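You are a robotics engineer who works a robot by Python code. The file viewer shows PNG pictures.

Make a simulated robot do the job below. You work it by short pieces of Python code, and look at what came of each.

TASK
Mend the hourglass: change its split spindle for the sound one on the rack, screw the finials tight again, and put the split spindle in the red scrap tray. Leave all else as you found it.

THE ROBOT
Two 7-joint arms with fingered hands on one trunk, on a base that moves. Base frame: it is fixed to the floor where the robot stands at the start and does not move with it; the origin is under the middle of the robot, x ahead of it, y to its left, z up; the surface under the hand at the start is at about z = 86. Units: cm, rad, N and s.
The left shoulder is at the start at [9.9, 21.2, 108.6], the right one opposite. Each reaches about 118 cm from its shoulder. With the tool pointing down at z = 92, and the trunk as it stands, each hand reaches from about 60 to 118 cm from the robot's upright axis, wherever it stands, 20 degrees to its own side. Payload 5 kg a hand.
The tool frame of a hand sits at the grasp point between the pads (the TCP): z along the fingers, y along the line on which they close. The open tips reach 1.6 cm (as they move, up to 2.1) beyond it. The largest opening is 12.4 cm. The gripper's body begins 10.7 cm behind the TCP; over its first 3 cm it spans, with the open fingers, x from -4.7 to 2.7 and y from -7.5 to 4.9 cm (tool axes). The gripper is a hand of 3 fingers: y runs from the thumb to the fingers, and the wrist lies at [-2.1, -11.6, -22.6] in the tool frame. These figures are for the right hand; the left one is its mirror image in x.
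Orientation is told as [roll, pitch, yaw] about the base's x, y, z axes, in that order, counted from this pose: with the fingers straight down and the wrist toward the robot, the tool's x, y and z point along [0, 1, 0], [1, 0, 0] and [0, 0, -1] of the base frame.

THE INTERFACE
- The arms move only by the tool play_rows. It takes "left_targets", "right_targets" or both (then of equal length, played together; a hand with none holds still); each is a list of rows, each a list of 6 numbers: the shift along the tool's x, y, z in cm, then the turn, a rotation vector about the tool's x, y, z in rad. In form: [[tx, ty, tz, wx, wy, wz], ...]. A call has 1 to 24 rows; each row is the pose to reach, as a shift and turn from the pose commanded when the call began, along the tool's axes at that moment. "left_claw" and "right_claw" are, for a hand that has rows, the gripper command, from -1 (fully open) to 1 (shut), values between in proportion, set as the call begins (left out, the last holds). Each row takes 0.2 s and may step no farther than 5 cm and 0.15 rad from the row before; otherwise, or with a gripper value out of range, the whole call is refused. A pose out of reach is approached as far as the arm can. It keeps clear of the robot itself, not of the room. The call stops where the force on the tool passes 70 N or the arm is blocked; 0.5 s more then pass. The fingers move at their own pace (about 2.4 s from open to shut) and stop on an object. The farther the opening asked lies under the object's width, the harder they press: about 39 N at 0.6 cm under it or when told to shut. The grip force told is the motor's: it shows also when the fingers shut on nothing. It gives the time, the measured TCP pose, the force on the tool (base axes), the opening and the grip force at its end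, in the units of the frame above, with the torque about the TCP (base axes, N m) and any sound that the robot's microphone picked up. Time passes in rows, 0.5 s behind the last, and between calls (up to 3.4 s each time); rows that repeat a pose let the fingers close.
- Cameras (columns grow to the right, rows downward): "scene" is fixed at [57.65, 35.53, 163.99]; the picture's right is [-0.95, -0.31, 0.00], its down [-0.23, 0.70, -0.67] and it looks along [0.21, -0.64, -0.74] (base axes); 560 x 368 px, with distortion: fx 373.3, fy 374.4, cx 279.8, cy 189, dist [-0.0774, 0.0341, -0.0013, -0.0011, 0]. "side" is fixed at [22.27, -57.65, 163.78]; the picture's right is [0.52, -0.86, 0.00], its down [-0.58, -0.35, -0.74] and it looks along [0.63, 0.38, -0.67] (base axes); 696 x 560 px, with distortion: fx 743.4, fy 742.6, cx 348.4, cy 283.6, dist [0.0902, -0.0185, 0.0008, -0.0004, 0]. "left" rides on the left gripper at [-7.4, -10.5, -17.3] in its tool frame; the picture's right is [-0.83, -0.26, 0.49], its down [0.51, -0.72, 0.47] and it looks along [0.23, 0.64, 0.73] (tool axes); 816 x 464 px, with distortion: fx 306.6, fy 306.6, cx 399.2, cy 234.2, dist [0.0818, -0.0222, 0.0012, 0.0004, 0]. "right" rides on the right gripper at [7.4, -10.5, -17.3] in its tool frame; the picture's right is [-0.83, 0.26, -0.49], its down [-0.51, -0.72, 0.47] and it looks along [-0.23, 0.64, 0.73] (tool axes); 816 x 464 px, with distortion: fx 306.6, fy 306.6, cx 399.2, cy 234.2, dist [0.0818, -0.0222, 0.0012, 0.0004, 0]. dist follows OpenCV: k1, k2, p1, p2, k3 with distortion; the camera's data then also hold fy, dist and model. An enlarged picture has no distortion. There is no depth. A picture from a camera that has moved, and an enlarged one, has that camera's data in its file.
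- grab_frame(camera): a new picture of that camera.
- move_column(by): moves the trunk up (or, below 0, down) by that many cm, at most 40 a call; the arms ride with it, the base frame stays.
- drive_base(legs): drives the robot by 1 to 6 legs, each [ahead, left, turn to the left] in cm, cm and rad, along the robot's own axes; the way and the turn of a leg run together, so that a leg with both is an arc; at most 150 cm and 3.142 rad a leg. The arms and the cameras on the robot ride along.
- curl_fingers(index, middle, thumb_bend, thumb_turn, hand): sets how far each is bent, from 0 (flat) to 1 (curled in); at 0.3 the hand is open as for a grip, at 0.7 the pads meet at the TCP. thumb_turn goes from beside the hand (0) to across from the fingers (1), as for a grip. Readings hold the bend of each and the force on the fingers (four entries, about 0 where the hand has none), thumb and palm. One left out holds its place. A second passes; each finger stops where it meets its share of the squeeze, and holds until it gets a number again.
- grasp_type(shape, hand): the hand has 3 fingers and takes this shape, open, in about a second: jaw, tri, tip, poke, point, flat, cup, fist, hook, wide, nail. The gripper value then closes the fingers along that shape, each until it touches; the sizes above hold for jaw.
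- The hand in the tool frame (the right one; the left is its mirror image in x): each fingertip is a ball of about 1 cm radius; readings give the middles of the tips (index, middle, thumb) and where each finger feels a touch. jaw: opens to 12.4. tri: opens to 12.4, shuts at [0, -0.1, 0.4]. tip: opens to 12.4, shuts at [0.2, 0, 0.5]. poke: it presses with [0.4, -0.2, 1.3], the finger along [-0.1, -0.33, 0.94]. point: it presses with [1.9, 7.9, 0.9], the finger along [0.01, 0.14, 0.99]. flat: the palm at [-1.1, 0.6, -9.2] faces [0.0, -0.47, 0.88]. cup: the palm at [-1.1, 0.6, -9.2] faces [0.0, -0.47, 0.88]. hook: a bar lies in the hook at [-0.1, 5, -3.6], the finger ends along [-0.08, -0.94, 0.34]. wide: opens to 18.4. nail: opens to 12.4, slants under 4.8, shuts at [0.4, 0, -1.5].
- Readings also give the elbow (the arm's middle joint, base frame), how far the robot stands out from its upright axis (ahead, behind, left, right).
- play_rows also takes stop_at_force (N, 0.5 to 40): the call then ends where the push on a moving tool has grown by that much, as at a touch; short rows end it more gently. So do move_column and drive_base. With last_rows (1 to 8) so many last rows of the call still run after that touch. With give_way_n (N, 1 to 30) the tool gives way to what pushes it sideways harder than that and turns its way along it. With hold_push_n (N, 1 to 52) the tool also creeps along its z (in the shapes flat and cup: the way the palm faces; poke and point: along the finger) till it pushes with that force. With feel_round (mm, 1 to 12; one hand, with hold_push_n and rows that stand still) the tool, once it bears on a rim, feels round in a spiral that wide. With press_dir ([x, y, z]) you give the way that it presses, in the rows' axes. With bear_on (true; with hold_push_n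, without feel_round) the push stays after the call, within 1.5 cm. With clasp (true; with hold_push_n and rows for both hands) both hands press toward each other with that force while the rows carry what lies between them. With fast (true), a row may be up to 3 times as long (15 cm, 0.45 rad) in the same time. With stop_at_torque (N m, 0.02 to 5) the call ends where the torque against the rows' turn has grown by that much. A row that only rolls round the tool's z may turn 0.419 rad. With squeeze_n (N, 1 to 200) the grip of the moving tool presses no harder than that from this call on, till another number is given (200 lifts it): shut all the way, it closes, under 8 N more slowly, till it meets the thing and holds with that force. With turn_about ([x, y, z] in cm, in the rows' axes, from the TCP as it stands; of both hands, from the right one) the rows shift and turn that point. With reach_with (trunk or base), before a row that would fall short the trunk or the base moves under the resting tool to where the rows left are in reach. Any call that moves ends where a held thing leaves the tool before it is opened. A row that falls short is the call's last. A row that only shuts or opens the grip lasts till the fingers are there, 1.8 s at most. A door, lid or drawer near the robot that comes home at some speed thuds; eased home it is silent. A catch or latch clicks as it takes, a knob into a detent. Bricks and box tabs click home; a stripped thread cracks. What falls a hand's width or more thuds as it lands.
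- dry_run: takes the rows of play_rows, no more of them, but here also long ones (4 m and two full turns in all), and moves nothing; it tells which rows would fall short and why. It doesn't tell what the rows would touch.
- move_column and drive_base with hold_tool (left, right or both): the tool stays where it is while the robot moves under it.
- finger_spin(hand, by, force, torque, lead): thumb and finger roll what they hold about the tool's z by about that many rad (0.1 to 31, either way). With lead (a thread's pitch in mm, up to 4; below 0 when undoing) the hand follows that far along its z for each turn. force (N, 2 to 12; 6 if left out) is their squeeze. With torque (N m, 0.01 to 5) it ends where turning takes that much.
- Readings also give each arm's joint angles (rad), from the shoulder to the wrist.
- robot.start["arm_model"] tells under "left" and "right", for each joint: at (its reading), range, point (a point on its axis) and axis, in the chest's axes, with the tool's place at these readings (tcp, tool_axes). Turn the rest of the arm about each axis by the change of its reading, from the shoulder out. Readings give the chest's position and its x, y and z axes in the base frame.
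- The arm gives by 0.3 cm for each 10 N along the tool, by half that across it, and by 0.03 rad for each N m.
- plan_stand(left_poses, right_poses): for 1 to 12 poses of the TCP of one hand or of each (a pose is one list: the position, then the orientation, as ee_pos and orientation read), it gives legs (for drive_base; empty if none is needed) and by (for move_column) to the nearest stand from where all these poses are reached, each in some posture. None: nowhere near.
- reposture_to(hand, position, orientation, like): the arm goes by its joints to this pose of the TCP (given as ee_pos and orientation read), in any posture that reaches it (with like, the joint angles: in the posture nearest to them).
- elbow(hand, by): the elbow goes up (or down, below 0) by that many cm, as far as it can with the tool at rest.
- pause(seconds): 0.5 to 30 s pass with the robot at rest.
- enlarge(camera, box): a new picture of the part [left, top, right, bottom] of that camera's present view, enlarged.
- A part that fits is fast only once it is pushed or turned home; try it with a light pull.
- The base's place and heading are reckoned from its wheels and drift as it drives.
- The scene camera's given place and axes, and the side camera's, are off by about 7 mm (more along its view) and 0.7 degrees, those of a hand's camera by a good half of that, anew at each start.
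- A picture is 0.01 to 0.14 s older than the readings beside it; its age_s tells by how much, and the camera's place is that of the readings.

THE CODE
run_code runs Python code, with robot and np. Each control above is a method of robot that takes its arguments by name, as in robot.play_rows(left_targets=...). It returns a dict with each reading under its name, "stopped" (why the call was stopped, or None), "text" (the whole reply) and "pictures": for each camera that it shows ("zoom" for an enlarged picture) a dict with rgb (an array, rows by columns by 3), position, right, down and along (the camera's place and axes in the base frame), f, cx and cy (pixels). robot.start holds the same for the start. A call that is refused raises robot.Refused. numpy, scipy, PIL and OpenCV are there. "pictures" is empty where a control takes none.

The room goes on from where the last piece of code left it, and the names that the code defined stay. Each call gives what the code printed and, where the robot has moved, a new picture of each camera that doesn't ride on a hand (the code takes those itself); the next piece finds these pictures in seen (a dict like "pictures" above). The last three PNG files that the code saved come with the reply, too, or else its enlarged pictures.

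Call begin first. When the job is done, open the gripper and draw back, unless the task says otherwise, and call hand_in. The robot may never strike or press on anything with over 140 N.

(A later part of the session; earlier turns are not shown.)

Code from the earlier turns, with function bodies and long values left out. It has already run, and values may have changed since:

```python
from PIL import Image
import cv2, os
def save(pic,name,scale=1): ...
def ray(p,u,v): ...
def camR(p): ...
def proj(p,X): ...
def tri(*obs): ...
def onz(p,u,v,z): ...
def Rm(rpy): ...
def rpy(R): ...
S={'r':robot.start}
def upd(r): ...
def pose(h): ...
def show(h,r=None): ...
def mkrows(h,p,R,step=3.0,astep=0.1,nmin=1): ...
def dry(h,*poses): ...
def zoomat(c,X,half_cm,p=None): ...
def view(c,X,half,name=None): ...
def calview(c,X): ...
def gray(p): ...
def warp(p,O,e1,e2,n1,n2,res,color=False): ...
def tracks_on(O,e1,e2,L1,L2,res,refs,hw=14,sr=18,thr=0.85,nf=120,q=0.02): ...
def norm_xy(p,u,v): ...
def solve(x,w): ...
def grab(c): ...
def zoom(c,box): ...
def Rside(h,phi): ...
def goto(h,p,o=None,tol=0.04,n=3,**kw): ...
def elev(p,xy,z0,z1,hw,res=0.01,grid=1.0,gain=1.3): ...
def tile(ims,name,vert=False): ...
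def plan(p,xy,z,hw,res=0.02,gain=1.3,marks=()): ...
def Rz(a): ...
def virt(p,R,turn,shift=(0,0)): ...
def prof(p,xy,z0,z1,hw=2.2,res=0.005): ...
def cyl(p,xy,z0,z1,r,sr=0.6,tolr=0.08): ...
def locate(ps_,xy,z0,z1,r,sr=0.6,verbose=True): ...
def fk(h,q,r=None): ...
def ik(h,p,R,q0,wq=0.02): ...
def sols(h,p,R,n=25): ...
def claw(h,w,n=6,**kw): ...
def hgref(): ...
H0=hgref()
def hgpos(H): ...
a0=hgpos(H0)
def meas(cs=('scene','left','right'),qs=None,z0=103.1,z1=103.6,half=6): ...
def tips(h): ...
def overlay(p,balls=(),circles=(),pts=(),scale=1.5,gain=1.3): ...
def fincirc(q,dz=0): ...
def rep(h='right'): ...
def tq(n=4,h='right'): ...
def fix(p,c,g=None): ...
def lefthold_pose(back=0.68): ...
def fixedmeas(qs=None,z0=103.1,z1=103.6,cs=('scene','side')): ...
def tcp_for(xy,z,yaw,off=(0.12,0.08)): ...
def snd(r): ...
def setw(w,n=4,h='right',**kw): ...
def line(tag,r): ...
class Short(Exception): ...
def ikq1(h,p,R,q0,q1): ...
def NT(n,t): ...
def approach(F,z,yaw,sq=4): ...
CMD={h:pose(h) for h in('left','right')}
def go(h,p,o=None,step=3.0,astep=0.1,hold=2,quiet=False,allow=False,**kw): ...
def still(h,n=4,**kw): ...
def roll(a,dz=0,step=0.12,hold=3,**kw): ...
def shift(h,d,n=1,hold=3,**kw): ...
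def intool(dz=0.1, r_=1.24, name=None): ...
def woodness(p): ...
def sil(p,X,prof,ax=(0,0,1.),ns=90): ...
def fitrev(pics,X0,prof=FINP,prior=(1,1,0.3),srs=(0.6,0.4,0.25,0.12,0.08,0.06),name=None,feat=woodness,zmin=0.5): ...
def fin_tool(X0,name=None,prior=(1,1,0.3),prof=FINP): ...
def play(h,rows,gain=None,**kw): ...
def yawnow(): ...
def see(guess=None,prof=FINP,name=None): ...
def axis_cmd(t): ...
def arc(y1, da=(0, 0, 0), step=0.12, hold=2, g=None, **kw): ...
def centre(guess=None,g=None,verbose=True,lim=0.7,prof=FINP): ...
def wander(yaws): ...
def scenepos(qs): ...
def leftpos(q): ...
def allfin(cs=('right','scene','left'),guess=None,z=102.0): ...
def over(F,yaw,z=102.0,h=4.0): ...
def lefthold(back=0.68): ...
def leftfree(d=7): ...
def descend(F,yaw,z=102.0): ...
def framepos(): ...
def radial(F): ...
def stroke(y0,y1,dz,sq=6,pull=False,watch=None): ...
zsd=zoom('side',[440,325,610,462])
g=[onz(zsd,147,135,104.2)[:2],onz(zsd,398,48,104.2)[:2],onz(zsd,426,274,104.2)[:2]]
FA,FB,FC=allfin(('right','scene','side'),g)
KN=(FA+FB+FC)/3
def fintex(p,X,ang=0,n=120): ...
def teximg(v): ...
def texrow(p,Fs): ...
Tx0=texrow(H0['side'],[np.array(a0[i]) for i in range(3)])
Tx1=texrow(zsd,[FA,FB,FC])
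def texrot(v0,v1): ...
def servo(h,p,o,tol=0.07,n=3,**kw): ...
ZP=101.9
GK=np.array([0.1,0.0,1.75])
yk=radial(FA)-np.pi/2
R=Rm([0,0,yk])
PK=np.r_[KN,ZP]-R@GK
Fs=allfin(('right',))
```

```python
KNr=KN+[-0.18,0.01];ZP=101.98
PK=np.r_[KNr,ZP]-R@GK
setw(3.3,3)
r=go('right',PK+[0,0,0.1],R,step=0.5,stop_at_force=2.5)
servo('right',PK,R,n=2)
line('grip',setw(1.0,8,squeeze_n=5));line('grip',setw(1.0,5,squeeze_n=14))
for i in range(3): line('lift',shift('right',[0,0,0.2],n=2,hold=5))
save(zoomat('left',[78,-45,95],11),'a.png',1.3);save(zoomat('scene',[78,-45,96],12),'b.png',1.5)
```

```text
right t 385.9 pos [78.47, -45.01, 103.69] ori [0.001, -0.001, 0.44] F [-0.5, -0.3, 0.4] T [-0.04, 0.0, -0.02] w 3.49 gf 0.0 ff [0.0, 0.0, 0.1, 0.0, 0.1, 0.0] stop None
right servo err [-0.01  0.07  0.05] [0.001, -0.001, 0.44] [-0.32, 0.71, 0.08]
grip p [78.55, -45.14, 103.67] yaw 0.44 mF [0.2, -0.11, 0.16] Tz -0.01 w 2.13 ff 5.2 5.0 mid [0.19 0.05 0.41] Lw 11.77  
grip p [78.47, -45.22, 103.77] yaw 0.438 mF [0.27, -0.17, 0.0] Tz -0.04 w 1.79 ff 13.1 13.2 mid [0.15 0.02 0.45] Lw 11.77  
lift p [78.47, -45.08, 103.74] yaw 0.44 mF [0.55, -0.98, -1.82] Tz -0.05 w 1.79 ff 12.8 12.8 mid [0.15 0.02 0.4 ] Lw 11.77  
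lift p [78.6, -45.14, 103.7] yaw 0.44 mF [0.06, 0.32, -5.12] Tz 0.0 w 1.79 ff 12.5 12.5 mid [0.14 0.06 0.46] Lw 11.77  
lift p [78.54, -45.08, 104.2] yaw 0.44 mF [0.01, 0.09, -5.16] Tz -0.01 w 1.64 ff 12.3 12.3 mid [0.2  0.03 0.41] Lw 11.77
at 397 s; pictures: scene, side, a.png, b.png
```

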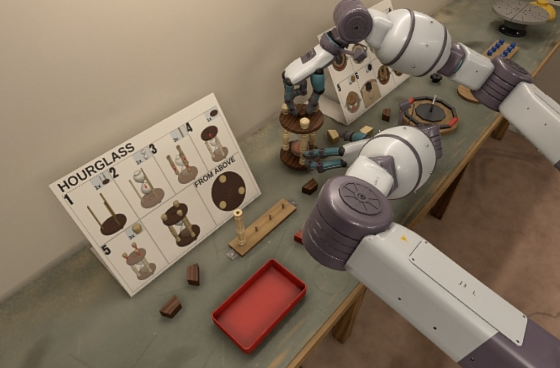

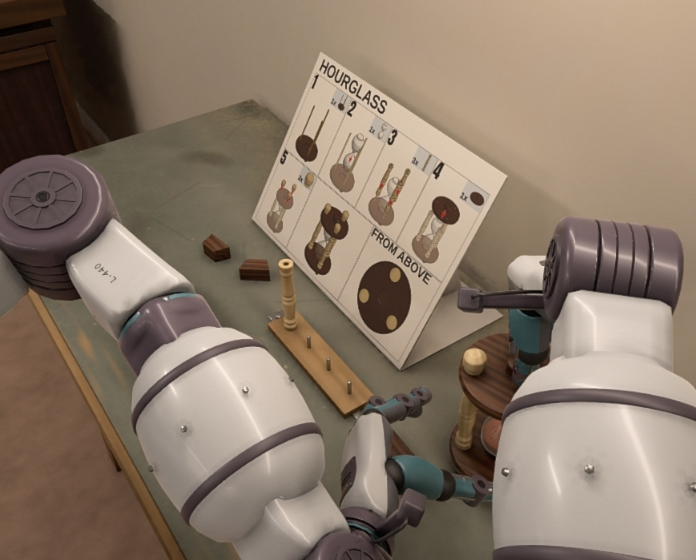

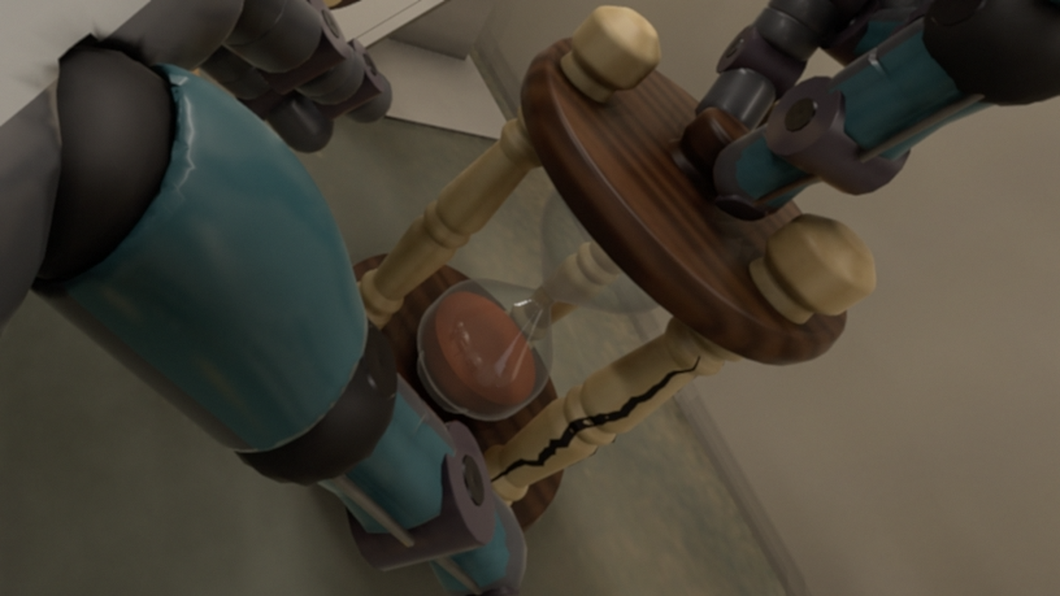

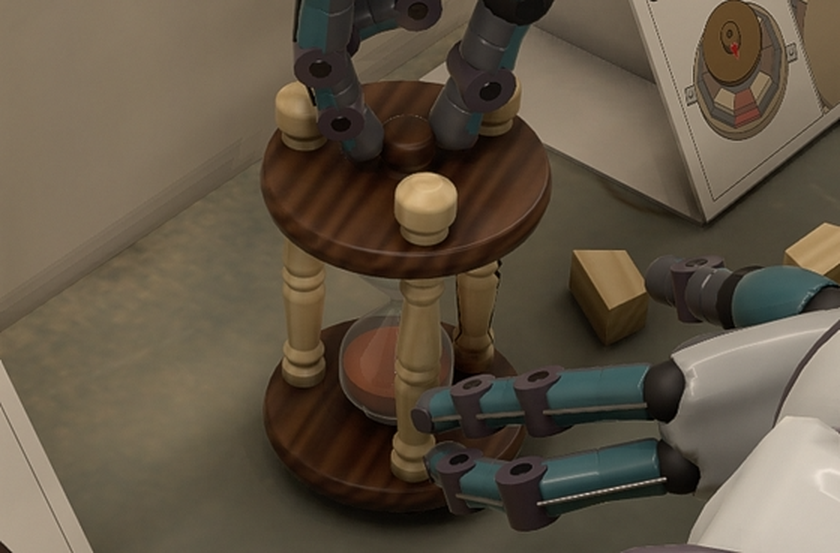

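```python
d=np.array([77.8,-46.4])-KNr
line('move',arc(yawnow()-0.443,np.r_[d,0],step=0.04,g=GK,hold=4))
for i in range(8):
    r=shift('right',[0,0,-0.12],hold=4);line('down',r)
    if r['right_mean force'][2]>-1.0: break
line('open',setw(3.3,6))
shift('right',[0,0,4],n=4)
go('right',[70,-58,114],[0,0,0.7])
c0=np.array([77.9,-46.4]);g=[c0+4.6*np.array([np.cos(a_),np.sin(a_)]) for a_ in np.radians([90,-30,210])]
FA,FB,FC=allfin(('right','scene','side'),g);KN=(FA+FB+FC)/3;print(KN,np.degrees([radial(F) for F in (FA,FB,FC)]))
```

```text
move p [77.79, -46.54, 104.22] yaw 0.0 mF [-0.13, -0.15, -5.43] Tz -0.01 w 1.64 ff 12.1 12.3 mid [0.13 0.06 0.49] Lw 11.77  
down p [77.93, -46.57, 104.2] yaw 0.0 mF [-0.22, -0.26, -5.14] Tz -0.02 w 1.64 ff 12.2 12.3 mid [0.2  0.06 0.5 ] Lw 11.77  
down p [77.94, -46.47, 104.09] yaw 0.0 mF [0.14, -0.15, -5.26] Tz -0.01 w 1.64 ff 12.2 12.3 mid [0.1  0.03 0.49] Lw 11.77  
down p [77.9, -46.41, 103.84] yaw 0.0 mF [0.0, -0.19, -5.2] Tz -0.03 w 1.64 ff 12.2 12.4 mid [0.1  0.07 0.44] Lw 11.77  
down p [77.91, -46.4, 103.83] yaw 0.0 mF [0.03, -0.21, -5.4] Tz 0.05 w 1.64 ff 12.2 12.3 mid [0.14 0.05 0.49] Lw 11.77  
down p [77.86, -46.48, 103.77] yaw 0.0 mF [-0.03, -1.1, -1.54] Tz 0.04 w 1.64 ff 12.5 12.6 mid [0.18 0.08 0.43] Lw 11.77  
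!! off the command by [-0.01  0.02  1.04] [-0.01 -0.    0.  ] []
down p [77.8, -46.52, 104.71] yaw -0.001 mF [1.25, -2.33, 16.22] Tz -0.03 w 1.3 ff 0.0 0.0 mid None Lw 11.77  
open p [77.79, -46.48, 105.18] yaw 0.001 mF [1.04, 0.25, 3.81] Tz 0.05 w 3.15 ff 9.5 9.1 mid [-0.49 -0.08  1.4 ] Lw 11.77  
!! off the command by [ 0.16  0.01 -1.09] [ 0.01  0.   -0.  ] []
right t 414.1 pos [69.74, -58.13, 114.1] ori [-0.001, 0.003, 0.7] F [0.1, -0.2, -0.4] T [-0.04, 0.02, 0.03] w 3.25 gf 0.1 ff [0.0, 0.1, 0.0, 0.0, 0.0, 0.0] stop None
[ 77.74 -41.57 101.97] 11
[ 81.98 -47.4  101.74] 52
[ 73.96 -47.7  101.88] 50
sides [7.2, 7.2, 8.03]
[ 77.9  -45.56] [  92.19  -24.23 -151.4 ]
at 414 s; pictures: scene, side, 666_zoom.png, 668_zoom.png, 670_zoom.png
```

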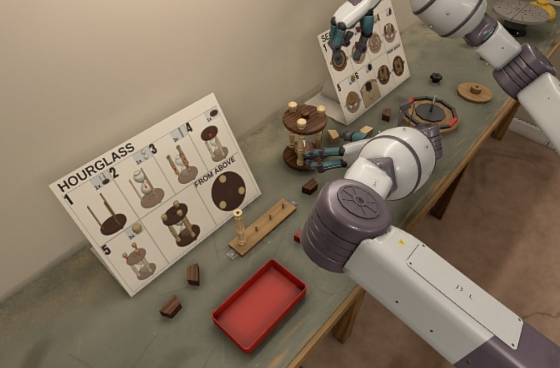

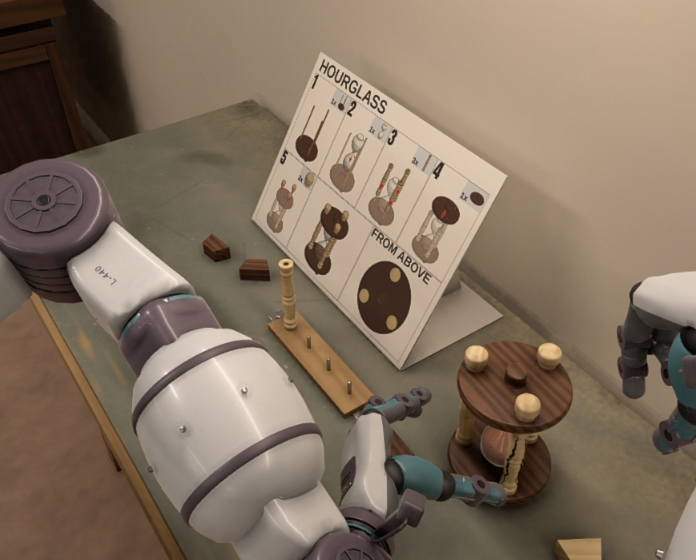

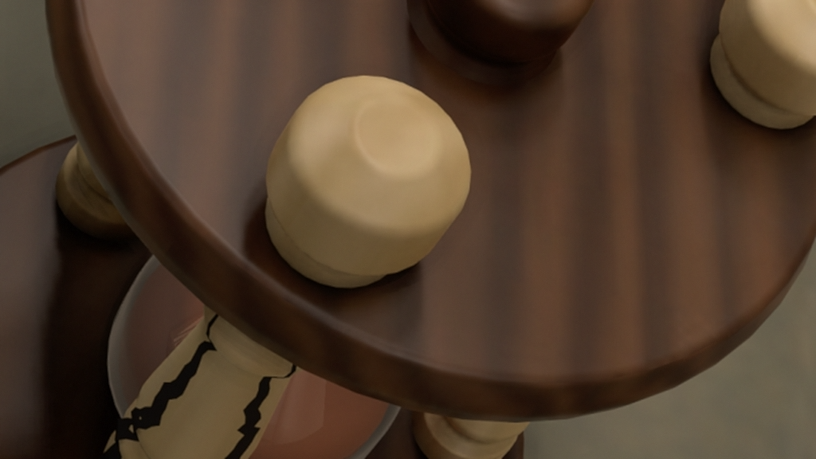

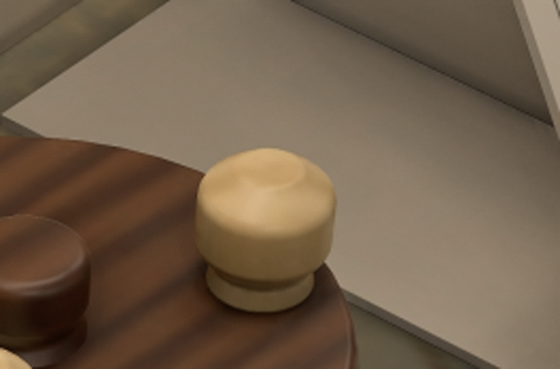

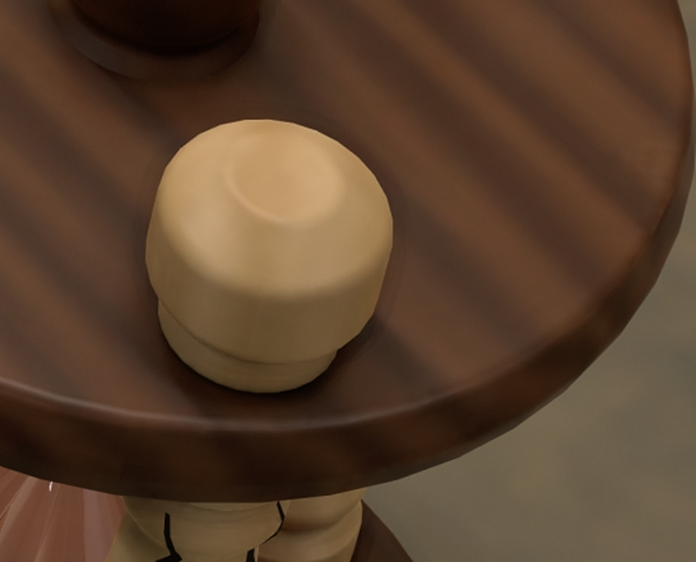

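```python
zsd=zoom('side',[430,325,600,510]);save(zsd,'a.png')
zsd2=zoom('side',[440,325,610,462])
psd=grab('side')
g=[onz(psd,476,353,104.2)[:2],onz(psd,549,351,104.2)[:2],onz(psd,528,402,104.2)[:2]]
FA,FB,FC=allfin(('right','scene','side'),g);KN=(FA+FB+FC)/3;print(KN,np.degrees([radial(F) for F in (FA,FB,FC)]))
save(zoomat('left',np.r_[KN,95],11),'b.png',1.3);save(zoomat('scene',np.r_[KN,96],12),'c.png',1.5)
print(S['r']['text'])
```

```text
[ 77.5  -40.61 101.9 ] 84
[ 81.95 -47.21 101.87] 89
[ 73.98 -47.77 101.83] 89
sides [7.98, 7.97, 7.99]
[ 77.81 -45.2 ] [  93.84  -26.01 -146.15]
clock: 414.1
left_ee_pos: [70.42, -41.45, 96.28]
left_orientation: [-1.135, 0.002, 1.069]
left_wrist_force: [0.3, 0.0, 0.8]
left_mean force: [0.01, -0.31, 0.01]
left_ft_torque: [-0.02, 0.02, 0.0]
left_gripper_width: 11.77
left_finger_force: 0.0
left_shape: jaw
left_bend: [0.32, 0.31, 0.33, 0.98]
left_finger forces: [0.0, 0.0, 0.1, 0.1, 0.0, 0.1]
left_fingertips: [[-0.88, 6.67, 0.47], [1.66, 7.0, 0.51], [-0.04, -7.1, 0.33]]
left_joint angles: [2.403, -0.023, -1.847, 1.702, -2.428, 1.986, 0.251]
left_elbow: [59.44, -0.83, 116.33]
right_ee_pos: [69.74, -58.13, 114.1]
right_orientation: [-0.001, 0.003, 0.7]
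right_wrist_force: [0.1, -0.2, -0.4]
right_mean force: [-0.6, -0.11, 0.03]
right_ft_torque: [-0.04, 0.02, 0.03]
right_gripper_width: 3.25
right_finger_force: 0.1
right_shape: tip
right_bend: [0.58, 0.93, 0.59, 1.0]
right_finger forces: [0.0, 0.1, 0.0, 0.0, 0.0, 0.0]
right_fingertips: [[0.12, 2.66, 0.46], [-1.3, -0.45, -5.71], [0.01, -2.82, 0.43]]
right_joint angles: [2.33, 0.871, -1.105, 1.243, 1.827, -1.583, -0.534]
right_elbow: [24.56, -66.08, 113.86]
right joints allow a turn about the tool's z of: [3.142, -0.873]
trunk travel left (down, up): [-27.4, 28.9]
robot x, y, heading: [0.03, -0.04, -0.304]
stands out: [89.2, 29.8, 28.1, 64.5]
chest position: [8.04, -2.45, 109.24]
chest axes: [[0.7686, -0.2375, -0.594], [0.295, 0.9555, -0.0002], [0.5677, -0.1751, 0.8044]]
at 414 s; pictures: a.png, b.png, c.png
```

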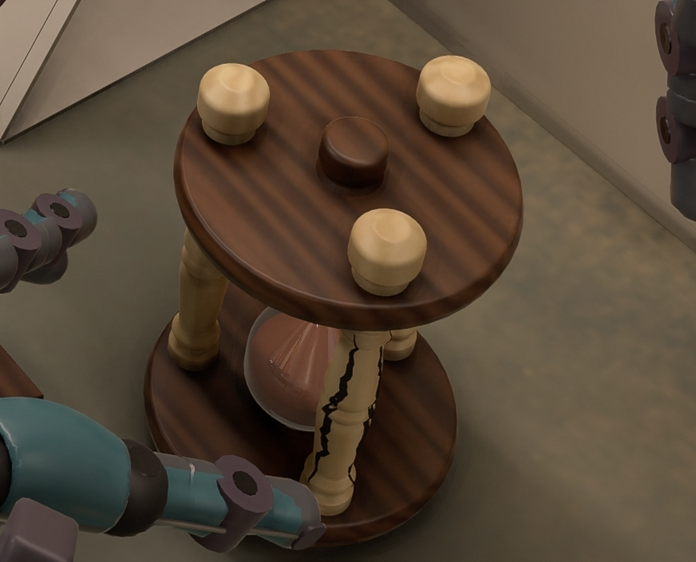

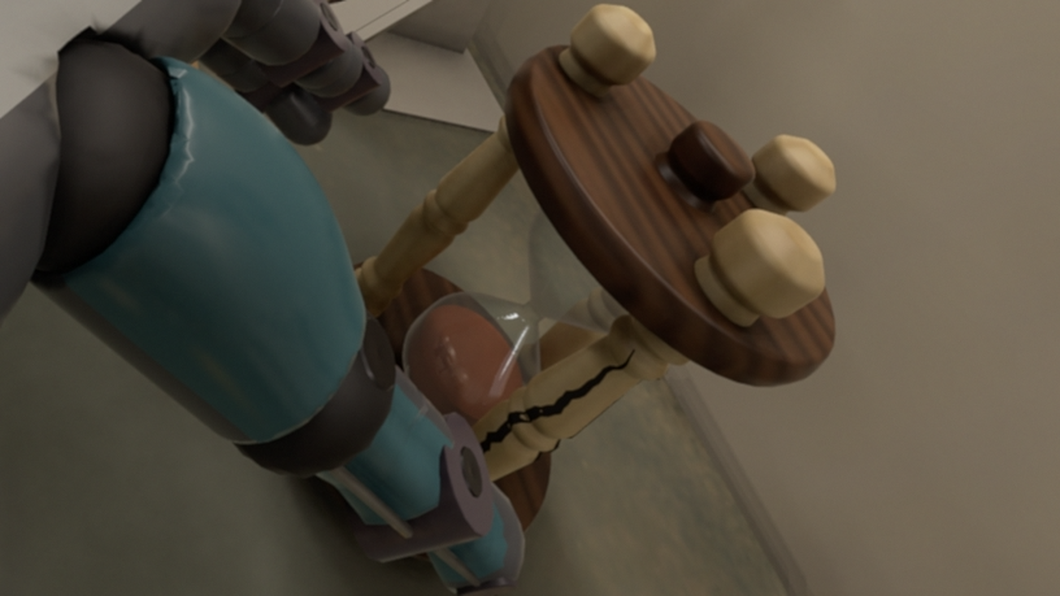

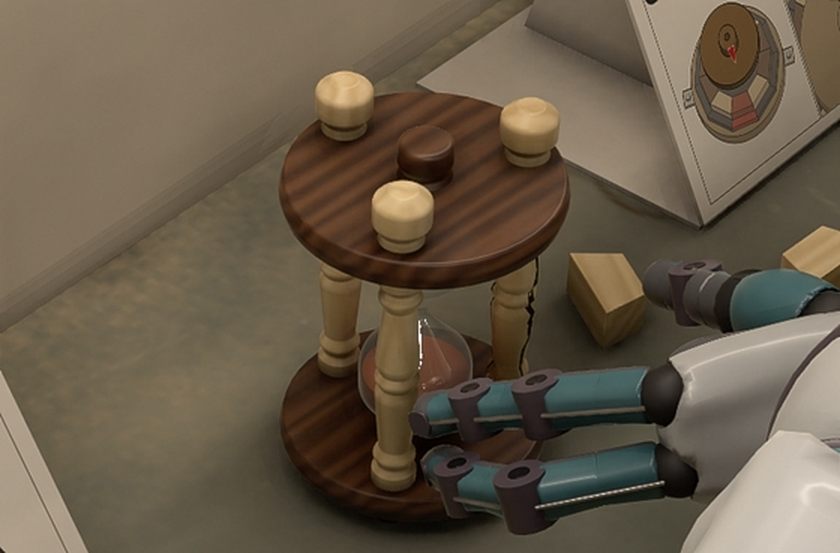

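```python
HIST=[]
_upd=upd
def upd(r):
    if 'left_ee_pos' in r: HIST.append({k:v for k,v in r.items() if k!='pictures'})
    return _upd(r)
go('right',[77.8,-46,110],[0,0,0.0])
for i in range(14):
    r=shift('right',[0,0,-0.12 if i<8 else 0.16],hold=4)
    print(r['clock'],np.array(r['right_ee_pos'])-CMD['right'][0],r['left_ee_pos'],r['chest position'],r['chest axes'][0][2],r['right_joint angles'])
for i in range(4):
    r=still('right',4)
    print(r['clock'],np.array(r['right_ee_pos'])-CMD['right'][0],r['left_ee_pos'],r['chest position'],r['chest axes'][0][2],r['right_joint angles'])
```

```text
right t 416.6 pos [77.99, -45.96, 110.13] ori [-0.002, 0.003, 0.002] F [-0.1, 0.6, 0.3] T [-0.01, -0.02, 0.0] w 3.25 gf 0.0 ff [0.0, 0.1, 0.1, 0.1, 0.1, 0.0] stop None
417.6 [ 0.02  0.03 -0.  ] [70.39, -41.48, 96.29] [8.01, -2.47, 109.26] -0.5938 [2.353, 0.77, -1.265, 1.51, 1.375, -1.401, 0.436]
418.7 [-0.11  0.06  0.03] [70.39, -41.48, 96.29] [8.01, -2.47, 109.26] -0.5938 [2.351, 0.77, -1.265, 1.51, 1.375, -1.4, 0.436]
419.8 [-0.02  0.06 -0.  ] [70.39, -41.48, 96.28] [8.01, -2.47, 109.26] -0.5938 [2.349, 0.77, -1.265, 1.511, 1.374, -1.4, 0.436]
420.9 [ 0.09  0.09 -0.06] [70.39, -41.48, 96.28] [8.01, -2.47, 109.26] -0.5938 [2.347, 0.771, -1.265, 1.513, 1.374, -1.398, 0.438]
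422.0 [-0.06 -0.14 -0.01] [70.39, -41.48, 96.28] [8.01, -2.47, 109.26] -0.5938 [2.346, 0.771, -1.265, 1.511, 1.374, -1.396, 0.436]
423.1 [-0.01 -0.01 -0.19] [70.39, -41.48, 96.28] [8.01, -2.47, 109.26] -0.5938 [2.344, 0.771, -1.265, 1.513, 1.372, -1.396, 0.436]
424.2 [ 0.02 -0.04 -0.02] [70.39, -41.48, 96.29] [8.01, -2.47, 109.26] -0.5938 [2.342, 0.773, -1.265, 1.515, 1.37, -1.395, 0.438]
425.3 [ 0.07 -0.01  0.01] [70.39, -41.48, 96.28] [8.01, -2.47, 109.26] -0.5938 [2.34, 0.775, -1.265, 1.517, 1.37, -1.393, 0.438]
426.4 [ 0.1  -0.04 -0.07] [70.39, -41.48, 96.29] [8.01, -2.47, 109.26] -0.5938 [2.342, 0.773, -1.264, 1.515, 1.37, -1.395, 0.438]
427.5 [ 0.1  -0.08 -0.11] [70.39, -41.47, 96.29] [8.01, -2.47, 109.26] -0.5938 [2.342, 0.773, -1.264, 1.515, 1.372, -1.396, 0.436]
428.6 [-0.02 -0.02 -0.01] [70.39, -41.47, 96.29] [8.01, -2.47, 109.26] -0.5938 [2.346, 0.771, -1.262, 1.511, 1.372, -1.398, 0.436]
429.7 [-0.07  0.03 -0.14] [70.39, -41.47, 96.29] [8.01, -2.47, 109.26] -0.5938 [2.346, 0.77, -1.26, 1.513, 1.372, -1.401, 0.436]
430.8 [ 0.    0.14 -0.07] [70.39, -41.47, 96.29] [8.01, -2.47, 109.26] -0.5938 [2.349, 0.77, -1.26, 1.51, 1.374, -1.403, 0.436]
431.9 [-0.08  0.08 -0.08] [70.39, -41.47, 96.29] [8.01, -2.47, 109.26] -0.5938 [2.349, 0.768, -1.258, 1.51, 1.374, -1.405, 0.435]
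432.8 [-0.07  0.08 -0.09] [70.39, -41.48, 96.29] [8.01, -2.47, 109.26] -0.5938 [2.349, 0.768, -1.258, 1.51, 1.374, -1.405, 0.435]
433.7 [-0.07  0.07 -0.09] [70.39, -41.48, 96.29] [8.01, -2.47, 109.26] -0.5938 [2.349, 0.768, -1.258, 1.51, 1.374, -1.405, 0.435]
434.6 [-0.07  0.07 -0.09] [70.39, -41.48, 96.29] [8.01, -2.47, 109.26] -0.5938 [2.349, 0.768, -1.258, 1.51, 1.374, -1.405, 0.435]
435.5 [-0.07  0.07 -0.09] [70.39, -41.48, 96.29] [8.01, -2.47, 109.26] -0.5938 [2.349, 0.768, -1.258, 1.51, 1.374, -1.405, 0.435]
at 436 s; pictures: scene, side
```

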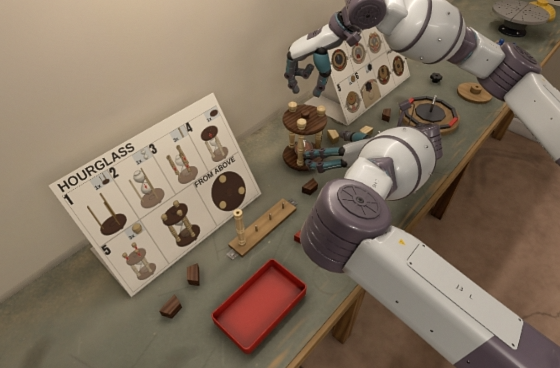

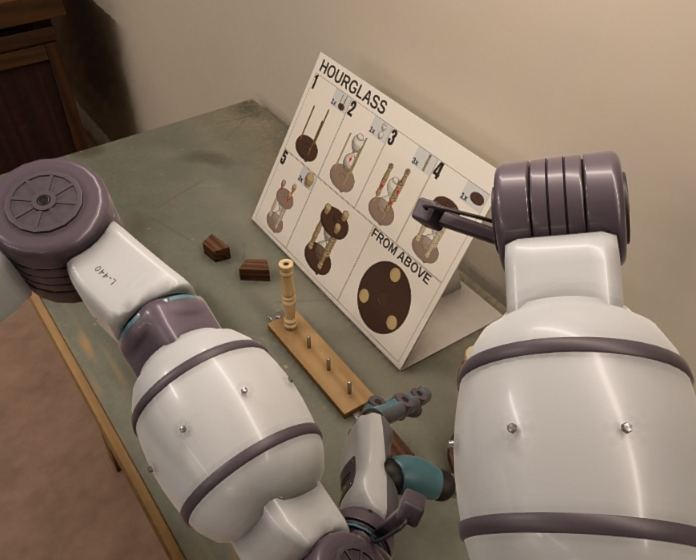

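```python
go('right',[72,-56,114],[0,0,0.6])
upd(robot.grasp_type(shape='tri',hand='right'))
for w in (5,3.6,3.0,2.4,1.8):
    r=setw(w,8,squeeze_n=200);print(w,r['right_gripper_width'],r['right_fingertips'],r['right_bend'])
    if w==2.4:
        save(zoomat('scene',pose('right')[0]+[0,0,2],6),'a.png',1.3);save(zoomat('side',pose('right')[0]+[0,0,2],6),'b.png');save(zoomat('right',pose('right')[0],4),'c.png')
setw(3.8,6)
```

```text
right t 437.3 pos [71.89, -55.92, 113.88] ori [-0.005, -0.003, 0.6] F [0.3, -0.1, -0.4] T [0.0, -0.01, -0.01] w 3.25 gf 0.0 ff [0.1, 0.0, 0.1, 0.0, 0.0, 0.0] stop None
5 5.05 [[1.16, 3.48, 0.55], [-1.33, 3.51, 0.46], [0.04, -3.62, 0.28]] [0.54, 0.54, 0.53, 1.0]
3.6 3.72 [[1.21, 2.67, 0.5], [-1.17, 2.77, 0.56], [-0.06, -2.89, 0.25]] [0.59, 0.58, 0.58, 1.0]
3.0 2.88 [[1.28, 2.51, 0.52], [-1.17, 2.46, 0.51], [-0.05, -2.6, 0.46]] [0.6, 0.6, 0.61, 1.0]
2.4 2.59 [[1.16, 2.24, 0.42], [-1.2, 2.13, 0.44], [-0.03, -2.22, 0.29]] [0.62, 0.63, 0.62, 1.0]
1.8 1.62 [[1.21, 1.95, 0.53], [-1.27, 1.86, 0.5], [0.0, -2.02, 0.46]] [0.64, 0.64, 0.65, 1.0]
at 452 s; pictures: scene, side, a.png, b.png, c.png
```

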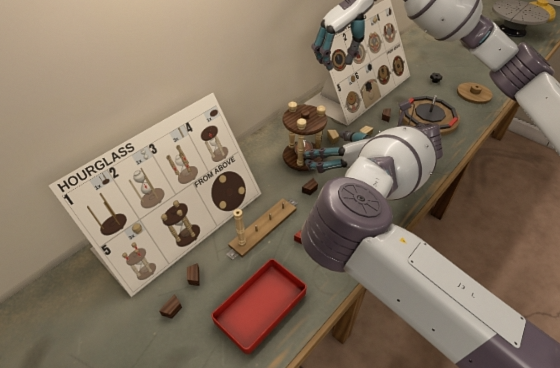

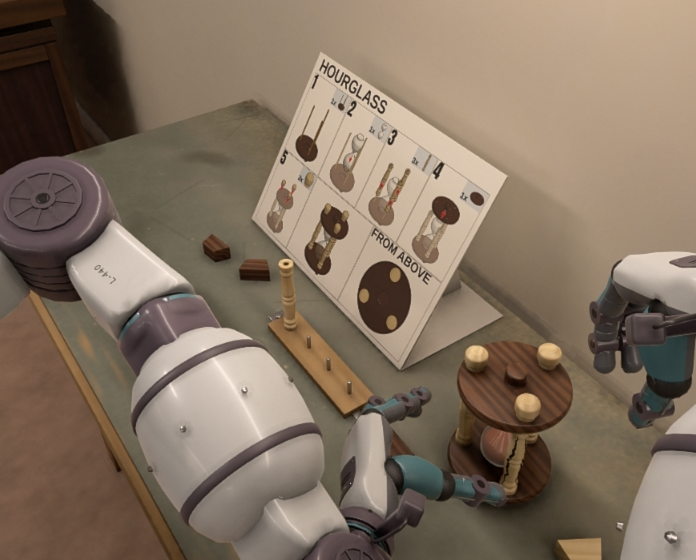

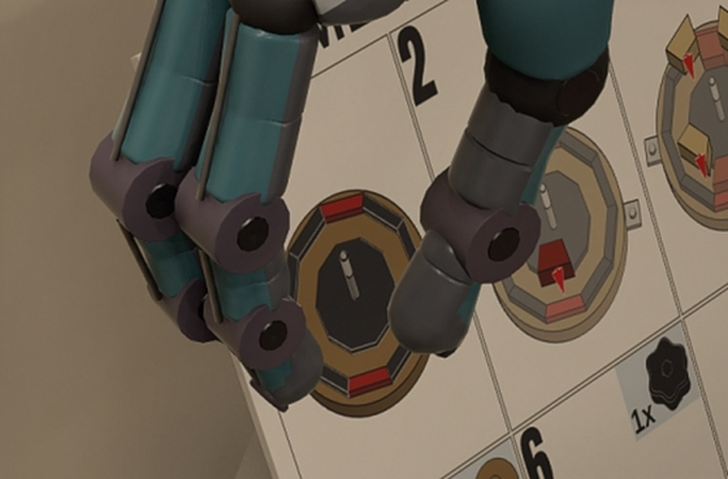

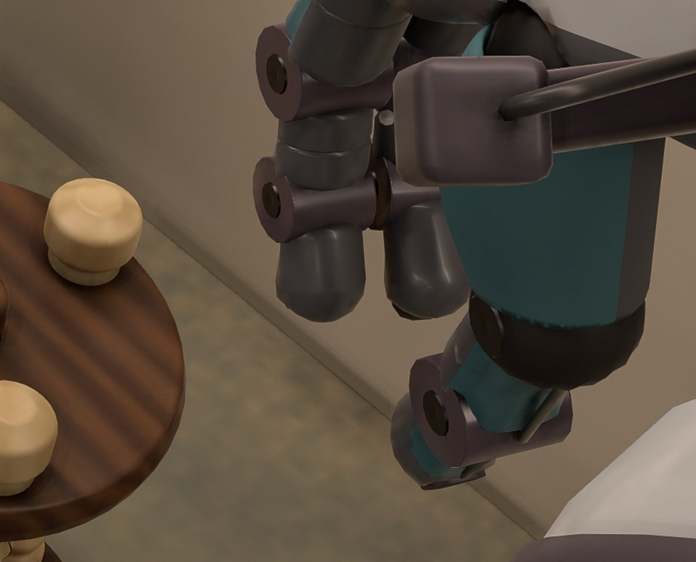

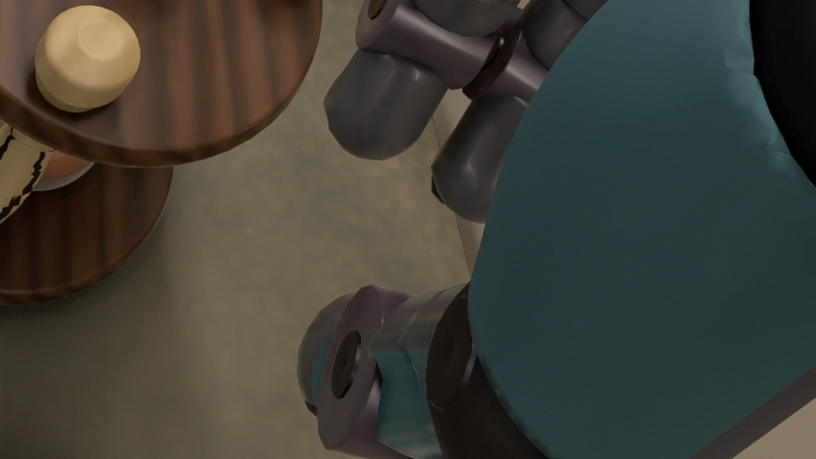

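```python
GT=np.array([0.0,0.2,1.88])
def spindle_pose(F,hd,phi=30,z=95.0):
    R=Rside(hd,phi);fw=np.array([np.cos(np.radians(hd)),np.sin(np.radians(hd)),0])
    return np.r_[F,z]-0.28*fw-0.07*R[:,1],R
CMD['left']=pose('left')
setw(4.0,10,'left',squeeze_n=200)
PS,RS=spindle_pose(FA,-58)
d=dry('left',(PS-9*RS[:,2],RS),(PS-4*RS[:,2],RS),(PS,RS))
if 'every' in d['text']:
    go('left',PS-9*RS[:,2],RS)
    servo('left',PS-3.5*RS[:,2],RS,step=1.5)
    print(allfin(('left',)))
    T=tips('left')
    overlay(zoomat('side',np.r_[FA,95],6),[(t,0.95) for t in T],[(np.r_[FA,95],0.95)],scale=1.2).save('a.png')
    overlay(zoomat('scene',np.r_[FA,95],6),[(t,0.95) for t in T],[(np.r_[FA,95],0.95)]).save('b.png')
    save(grab('left'),'c.png')
```

```text
every row is in reach
left fingertips at the last pose, as now bent (base frame): [[80.2, -39.5, 95.7], [79.7, -38.4, 93.5], [74.8, -42.2, 95.0]]
left t 457.8 pos [73.1, -33.94, 99.82] ori [-1.044, -0.002, 0.555] F [0.2, 0.4, -0.7] T [-0.01, 0.01, -0.01] w 3.98 gf 0.1 ff [0.0, 0.0, 0.1, 0.1, 0.0, 0.0] stop None
left servo err [ 0.07  0.06 -0.12] [-1.044, -0.002, 0.555] [0.15, 0.09, -0.34]
[ 77.45 -40.52 102.1 ] 37
[ 82.13 -47.25 101.99] 41
[ 74.07 -47.73 102.01] 46
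sides [7.97, 8.19, 8.08]
[array([ 77.45, -40.52]), array([ 82.13, -47.25]), array([ 74.07, -47.73])]
at 463 s; pictures: scene, side, a.png, b.png, c.png
```

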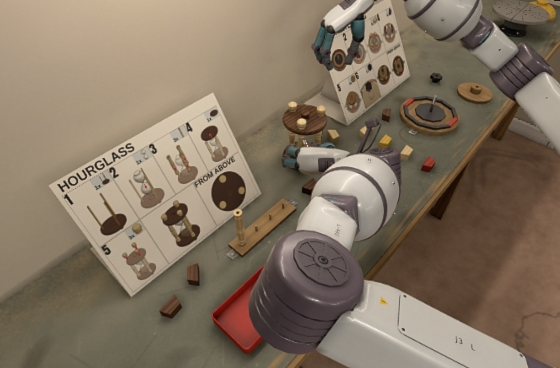

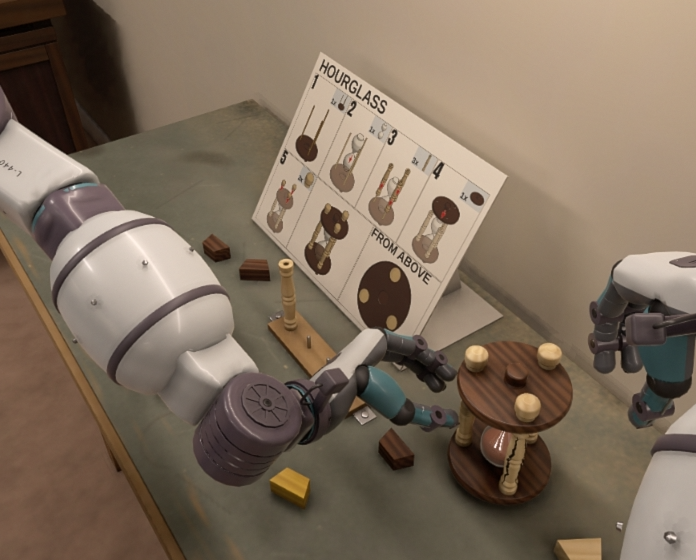

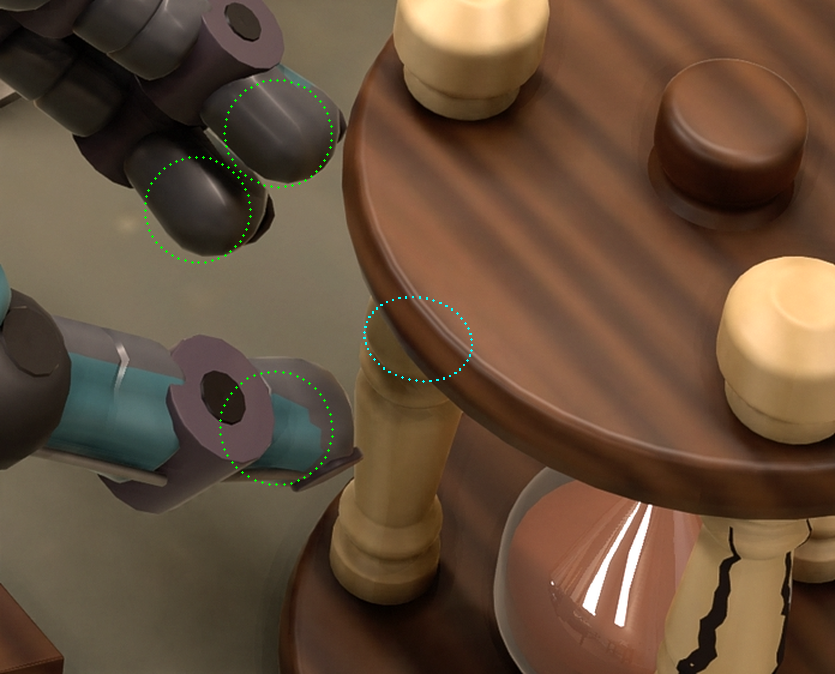

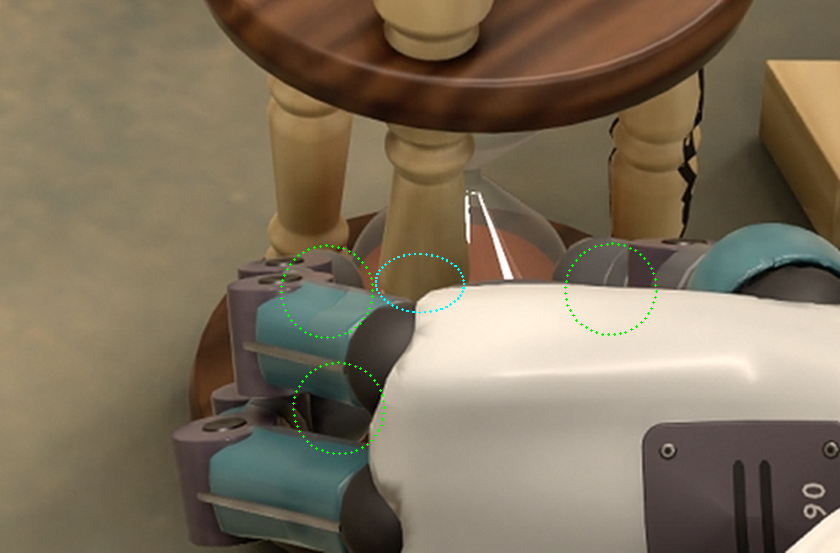

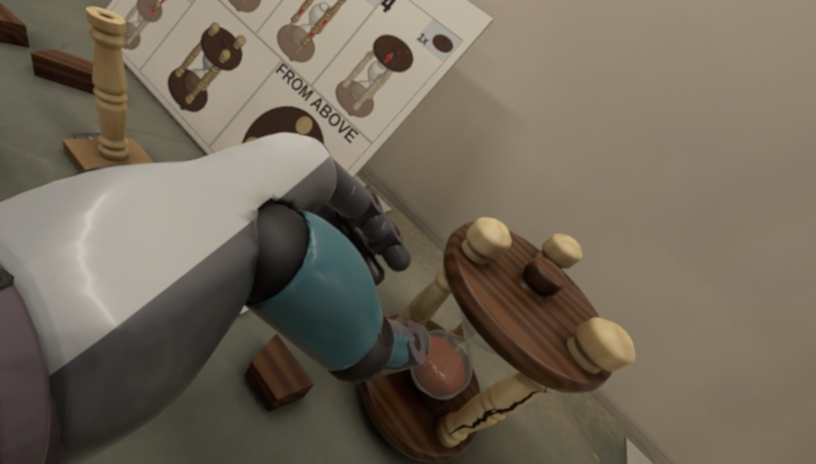

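```python
PS,RS=spindle_pose([77.45,-40.5],-58)
go('left',PS,RS,step=0.7,stop_at_force=2.5)
servo('left',PS,RS,n=2)
setw(2.7,4,'left',squeeze_n=4);setw(0.6,8,'left',squeeze_n=4);show('left');rep('left')
a=allfin(('side','scene','right'))
setw(0.6,6,'left',squeeze_n=14);show('left');rep('left')
a=allfin(('side','scene','right'))
save(zoomat('side',np.r_[FA,95],6),'a.png');save(zoomat('left',np.r_[FA,95],5),'b.png')
```

```text
left t 464.7 pos [77.34, -40.17, 95.06] ori [-1.044, -0.002, 0.555] F [0.8, 0.5, 0.7] T [0.02, 0.0, 0.0] w 3.98 gf 0.2 ff [0.1, 0.1, 0.0, 0.0, 0.1, 0.1] stop None
left servo err [ 0.07 -0.08  0.1 ] [-1.044, -0.002, 0.555] [0.08, 0.17, -0.26]
left t 471.4 pos [77.16, -40.23, 94.89] ori [-1.044, -0.002, 0.555] F [-0.4, 0.8, 0.8] T [0.04, -0.01, 0.0] w 1.43 gf 4.1 ff [2.1, 1.4, 0.0, 0.0, 3.8, 0.0] stop None
  meanF [-0.4, -0.07, -0.01] tips [[-0.86, 1.46, 0.51], [1.64, 1.66, 0.5], [-0.01, -1.92, 0.31]] touch [[-0.69, 0.78, 0.19], [1.38, 0.79, 0.65], [0.07, -0.99, 0.42]]
[ 77.48 -40.54 101.93] 112
[ 81.91 -47.17 101.9 ] 98
[ 73.95 -47.7  101.86] 102
sides [7.98, 7.98, 7.98]
left t 472.7 pos [77.17, -40.22, 94.88] ori [-1.042, -0.002, 0.555] F [-0.2, 0.4, -0.2] T [0.04, -0.01, 0.02] w 1.3 gf 13.8 ff [7.4, 5.4, 0.1, 0.1, 12.5, 0.0] stop None
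  meanF [-0.16, -0.66, 0.07] tips [[-0.78, 1.4, 0.46], [1.56, 1.54, 0.5], [-0.09, -1.81, 0.28]] touch [[-0.76, 0.76, 0.21], [1.4, 0.78, 0.63], [-0.04, -1.03, 0.24]]
[ 77.48 -40.54 101.92] 104
[ 81.91 -47.17 101.9 ] 97
[ 73.94 -47.69 101.86] 100
sides [7.98, 7.97, 7.98]
at 473 s; pictures: scene, side, a.png, b.png
```

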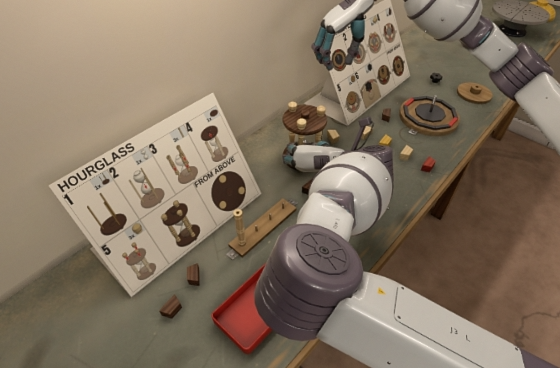

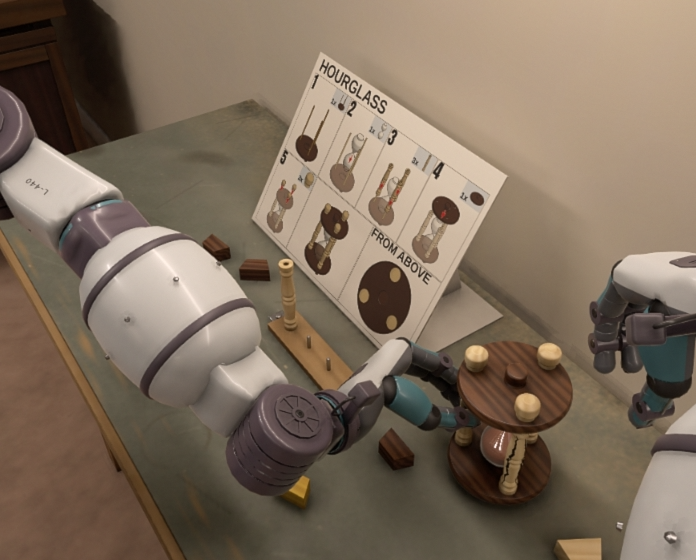

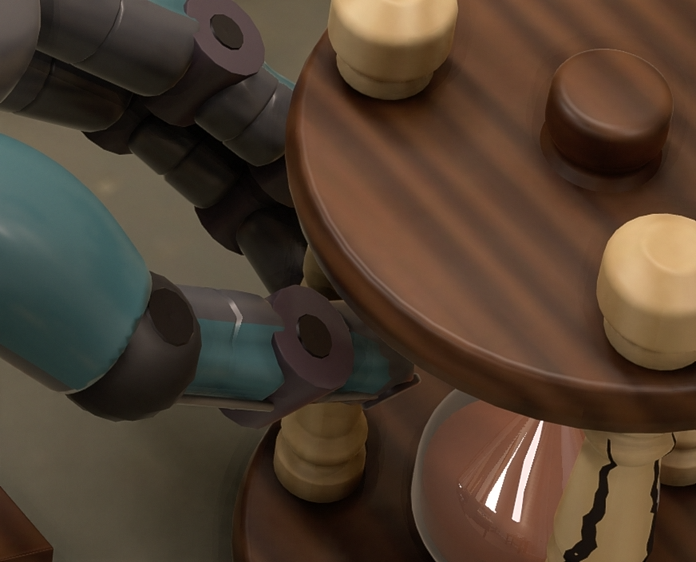

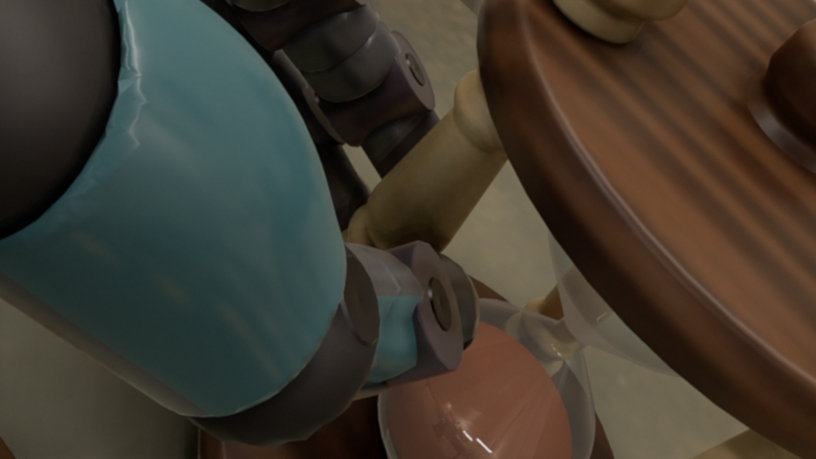

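```python
FA,FB,FC=a;KN=(FA+FB+FC)/3
def line(tag,r):
    t=r.get('right_touch');ff=r['right_finger forces']
    print(tag,'e',np.array(r['right_ee_pos'])-CMD['right'][0],'z',r['right_ee_pos'][2],'yaw',r['right_orientation'][2],'mF',r.get('right_mean force'),'Tz',r['right_ft_torque'][2],'w',r['right_gripper_width'],'ff',[ff[0],ff[1],ff[4]],'| L',r.get('left_mean force'),r['left_gripper_width'],r['stopped'] or '')
yB0,yB1=0.17,1.4
d=dry('right',(over(FB,yB0,h=6),[0,0,yB0]),(over(FB,yB0,h=0),[0,0,yB0]),(over(FB,0.8,h=0),[0,0,0.8]),(over(FB,yB1,h=0),[0,0,yB1]))
setw(3.6,4)
go('right',over(FB,yB0,h=6),[0,0,yB0])
descend(FB,yB0)
line('grip',setw(1.0,8,squeeze_n=4));line('grip',setw(1.0,4,squeeze_n=9));rep()
for i in range(4): line('turn',arc(yawnow()+(yB1-yB0)/4,(0,0,0.006),step=0.1,hold=3))
rep()
save(zoomat('scene',np.r_[KN,101],8),'a.png',1.5)
line('open',setw(3.4,5));print(see())
save(zoomat('left',np.r_[FB,103],3),'b.png')
```

```text
every row is in reach
right fingertips at the last pose, as now bent (base frame): [[81.2, -44.3, 103.4], [83.6, -44.8, 103.4], [81.4, -50.3, 103.5]]
right t 475.6 pos [81.85, -47.38, 110.2] ori [0.001, 0.001, 0.168] F [0.1, -0.4, -0.4] T [-0.01, 0.06, -0.01] w 3.49 gf 0.0 ff [0.1, 0.0, 0.0, 0.1, 0.0, 0.1] stop None
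 seen [-0.03  0.21  4.42] [ 81.71 -47.19 101.73] 47
 seen [0.02 0.25 1.64] [ 81.84 -47.18 101.87] 49
grip e [-0.17  0.06 -0.25] z 103.73 yaw 0.168 mF [-0.82, 0.12, 0.08] Tz -0.05 w 1.74 ff [1.6, 1.0, 3.6] | L [0.34, -0.02, -0.06] 1.33 
grip e [-0.16  0.07 -0.25] z 103.73 yaw 0.17 mF [-1.18, 0.0, 0.04] Tz 0.0 w 1.65 ff [3.8, 3.1, 7.7] | L [0.53, -0.1, -0.15] 1.35 
  meanF [-1.18, 0.0, 0.04] tips [[1.23, 1.77, 0.53], [-1.17, 1.66, 0.57], [0.07, -1.94, 0.33]] touch [[0.83, 1.19, 0.47], [-0.77, 1.02, 0.47], [0.03, -1.14, 0.29]]
turn e [-0.01 -0.01 -0.22] z 103.76 yaw 0.472 mF [0.24, 1.29, -0.11] Tz -0.03 w 1.7 ff [5.3, 3.5, 7.1] | L [0.71, -1.16, 0.14] 1.34 
turn e [-0.1   0.01 -0.21] z 103.78 yaw 0.782 mF [1.18, 0.91, 1.23] Tz -0.02 w 1.7 ff [5.2, 4.3, 7.5] | L [0.24, -0.75, -0.14] 1.34 
turn e [-0.09  0.13 -0.17] z 103.83 yaw 1.088 mF [0.16, 0.66, 0.13] Tz -0.04 w 1.64 ff [4.7, 4.0, 7.3] | L [0.03, -0.81, 0.37] 1.34 
turn e [-0.1   0.08 -0.19] z 103.81 yaw 1.397 mF [0.63, 1.69, -0.79] Tz 0.0 w 1.62 ff [5.5, 4.7, 6.9] | L [1.31, -2.17, 0.22] 1.34 
  meanF [0.63, 1.69, -0.79] tips [[1.17, 1.83, 0.46], [-1.14, 1.66, 0.51], [0.05, -1.8, 0.26]] touch [[0.95, 1.2, 0.51], [-0.78, 1.09, 0.49], [0.1, -1.05, 0.38]]
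open e [-0.12  0.03 -0.18] z 103.82 yaw 1.397 mF [0.37, 0.49, 0.0] Tz -0.02 w 3.33 ff [0.0, 0.0, 0.0] | L [0.9, -1.25, -0.12] 1.35 
(array([-0.  ,  0.2 ,  1.88]), array([ 81.84, -47.13, 101.94]), 0)
at 492 s; pictures: scene, side, a.png, b.png
```

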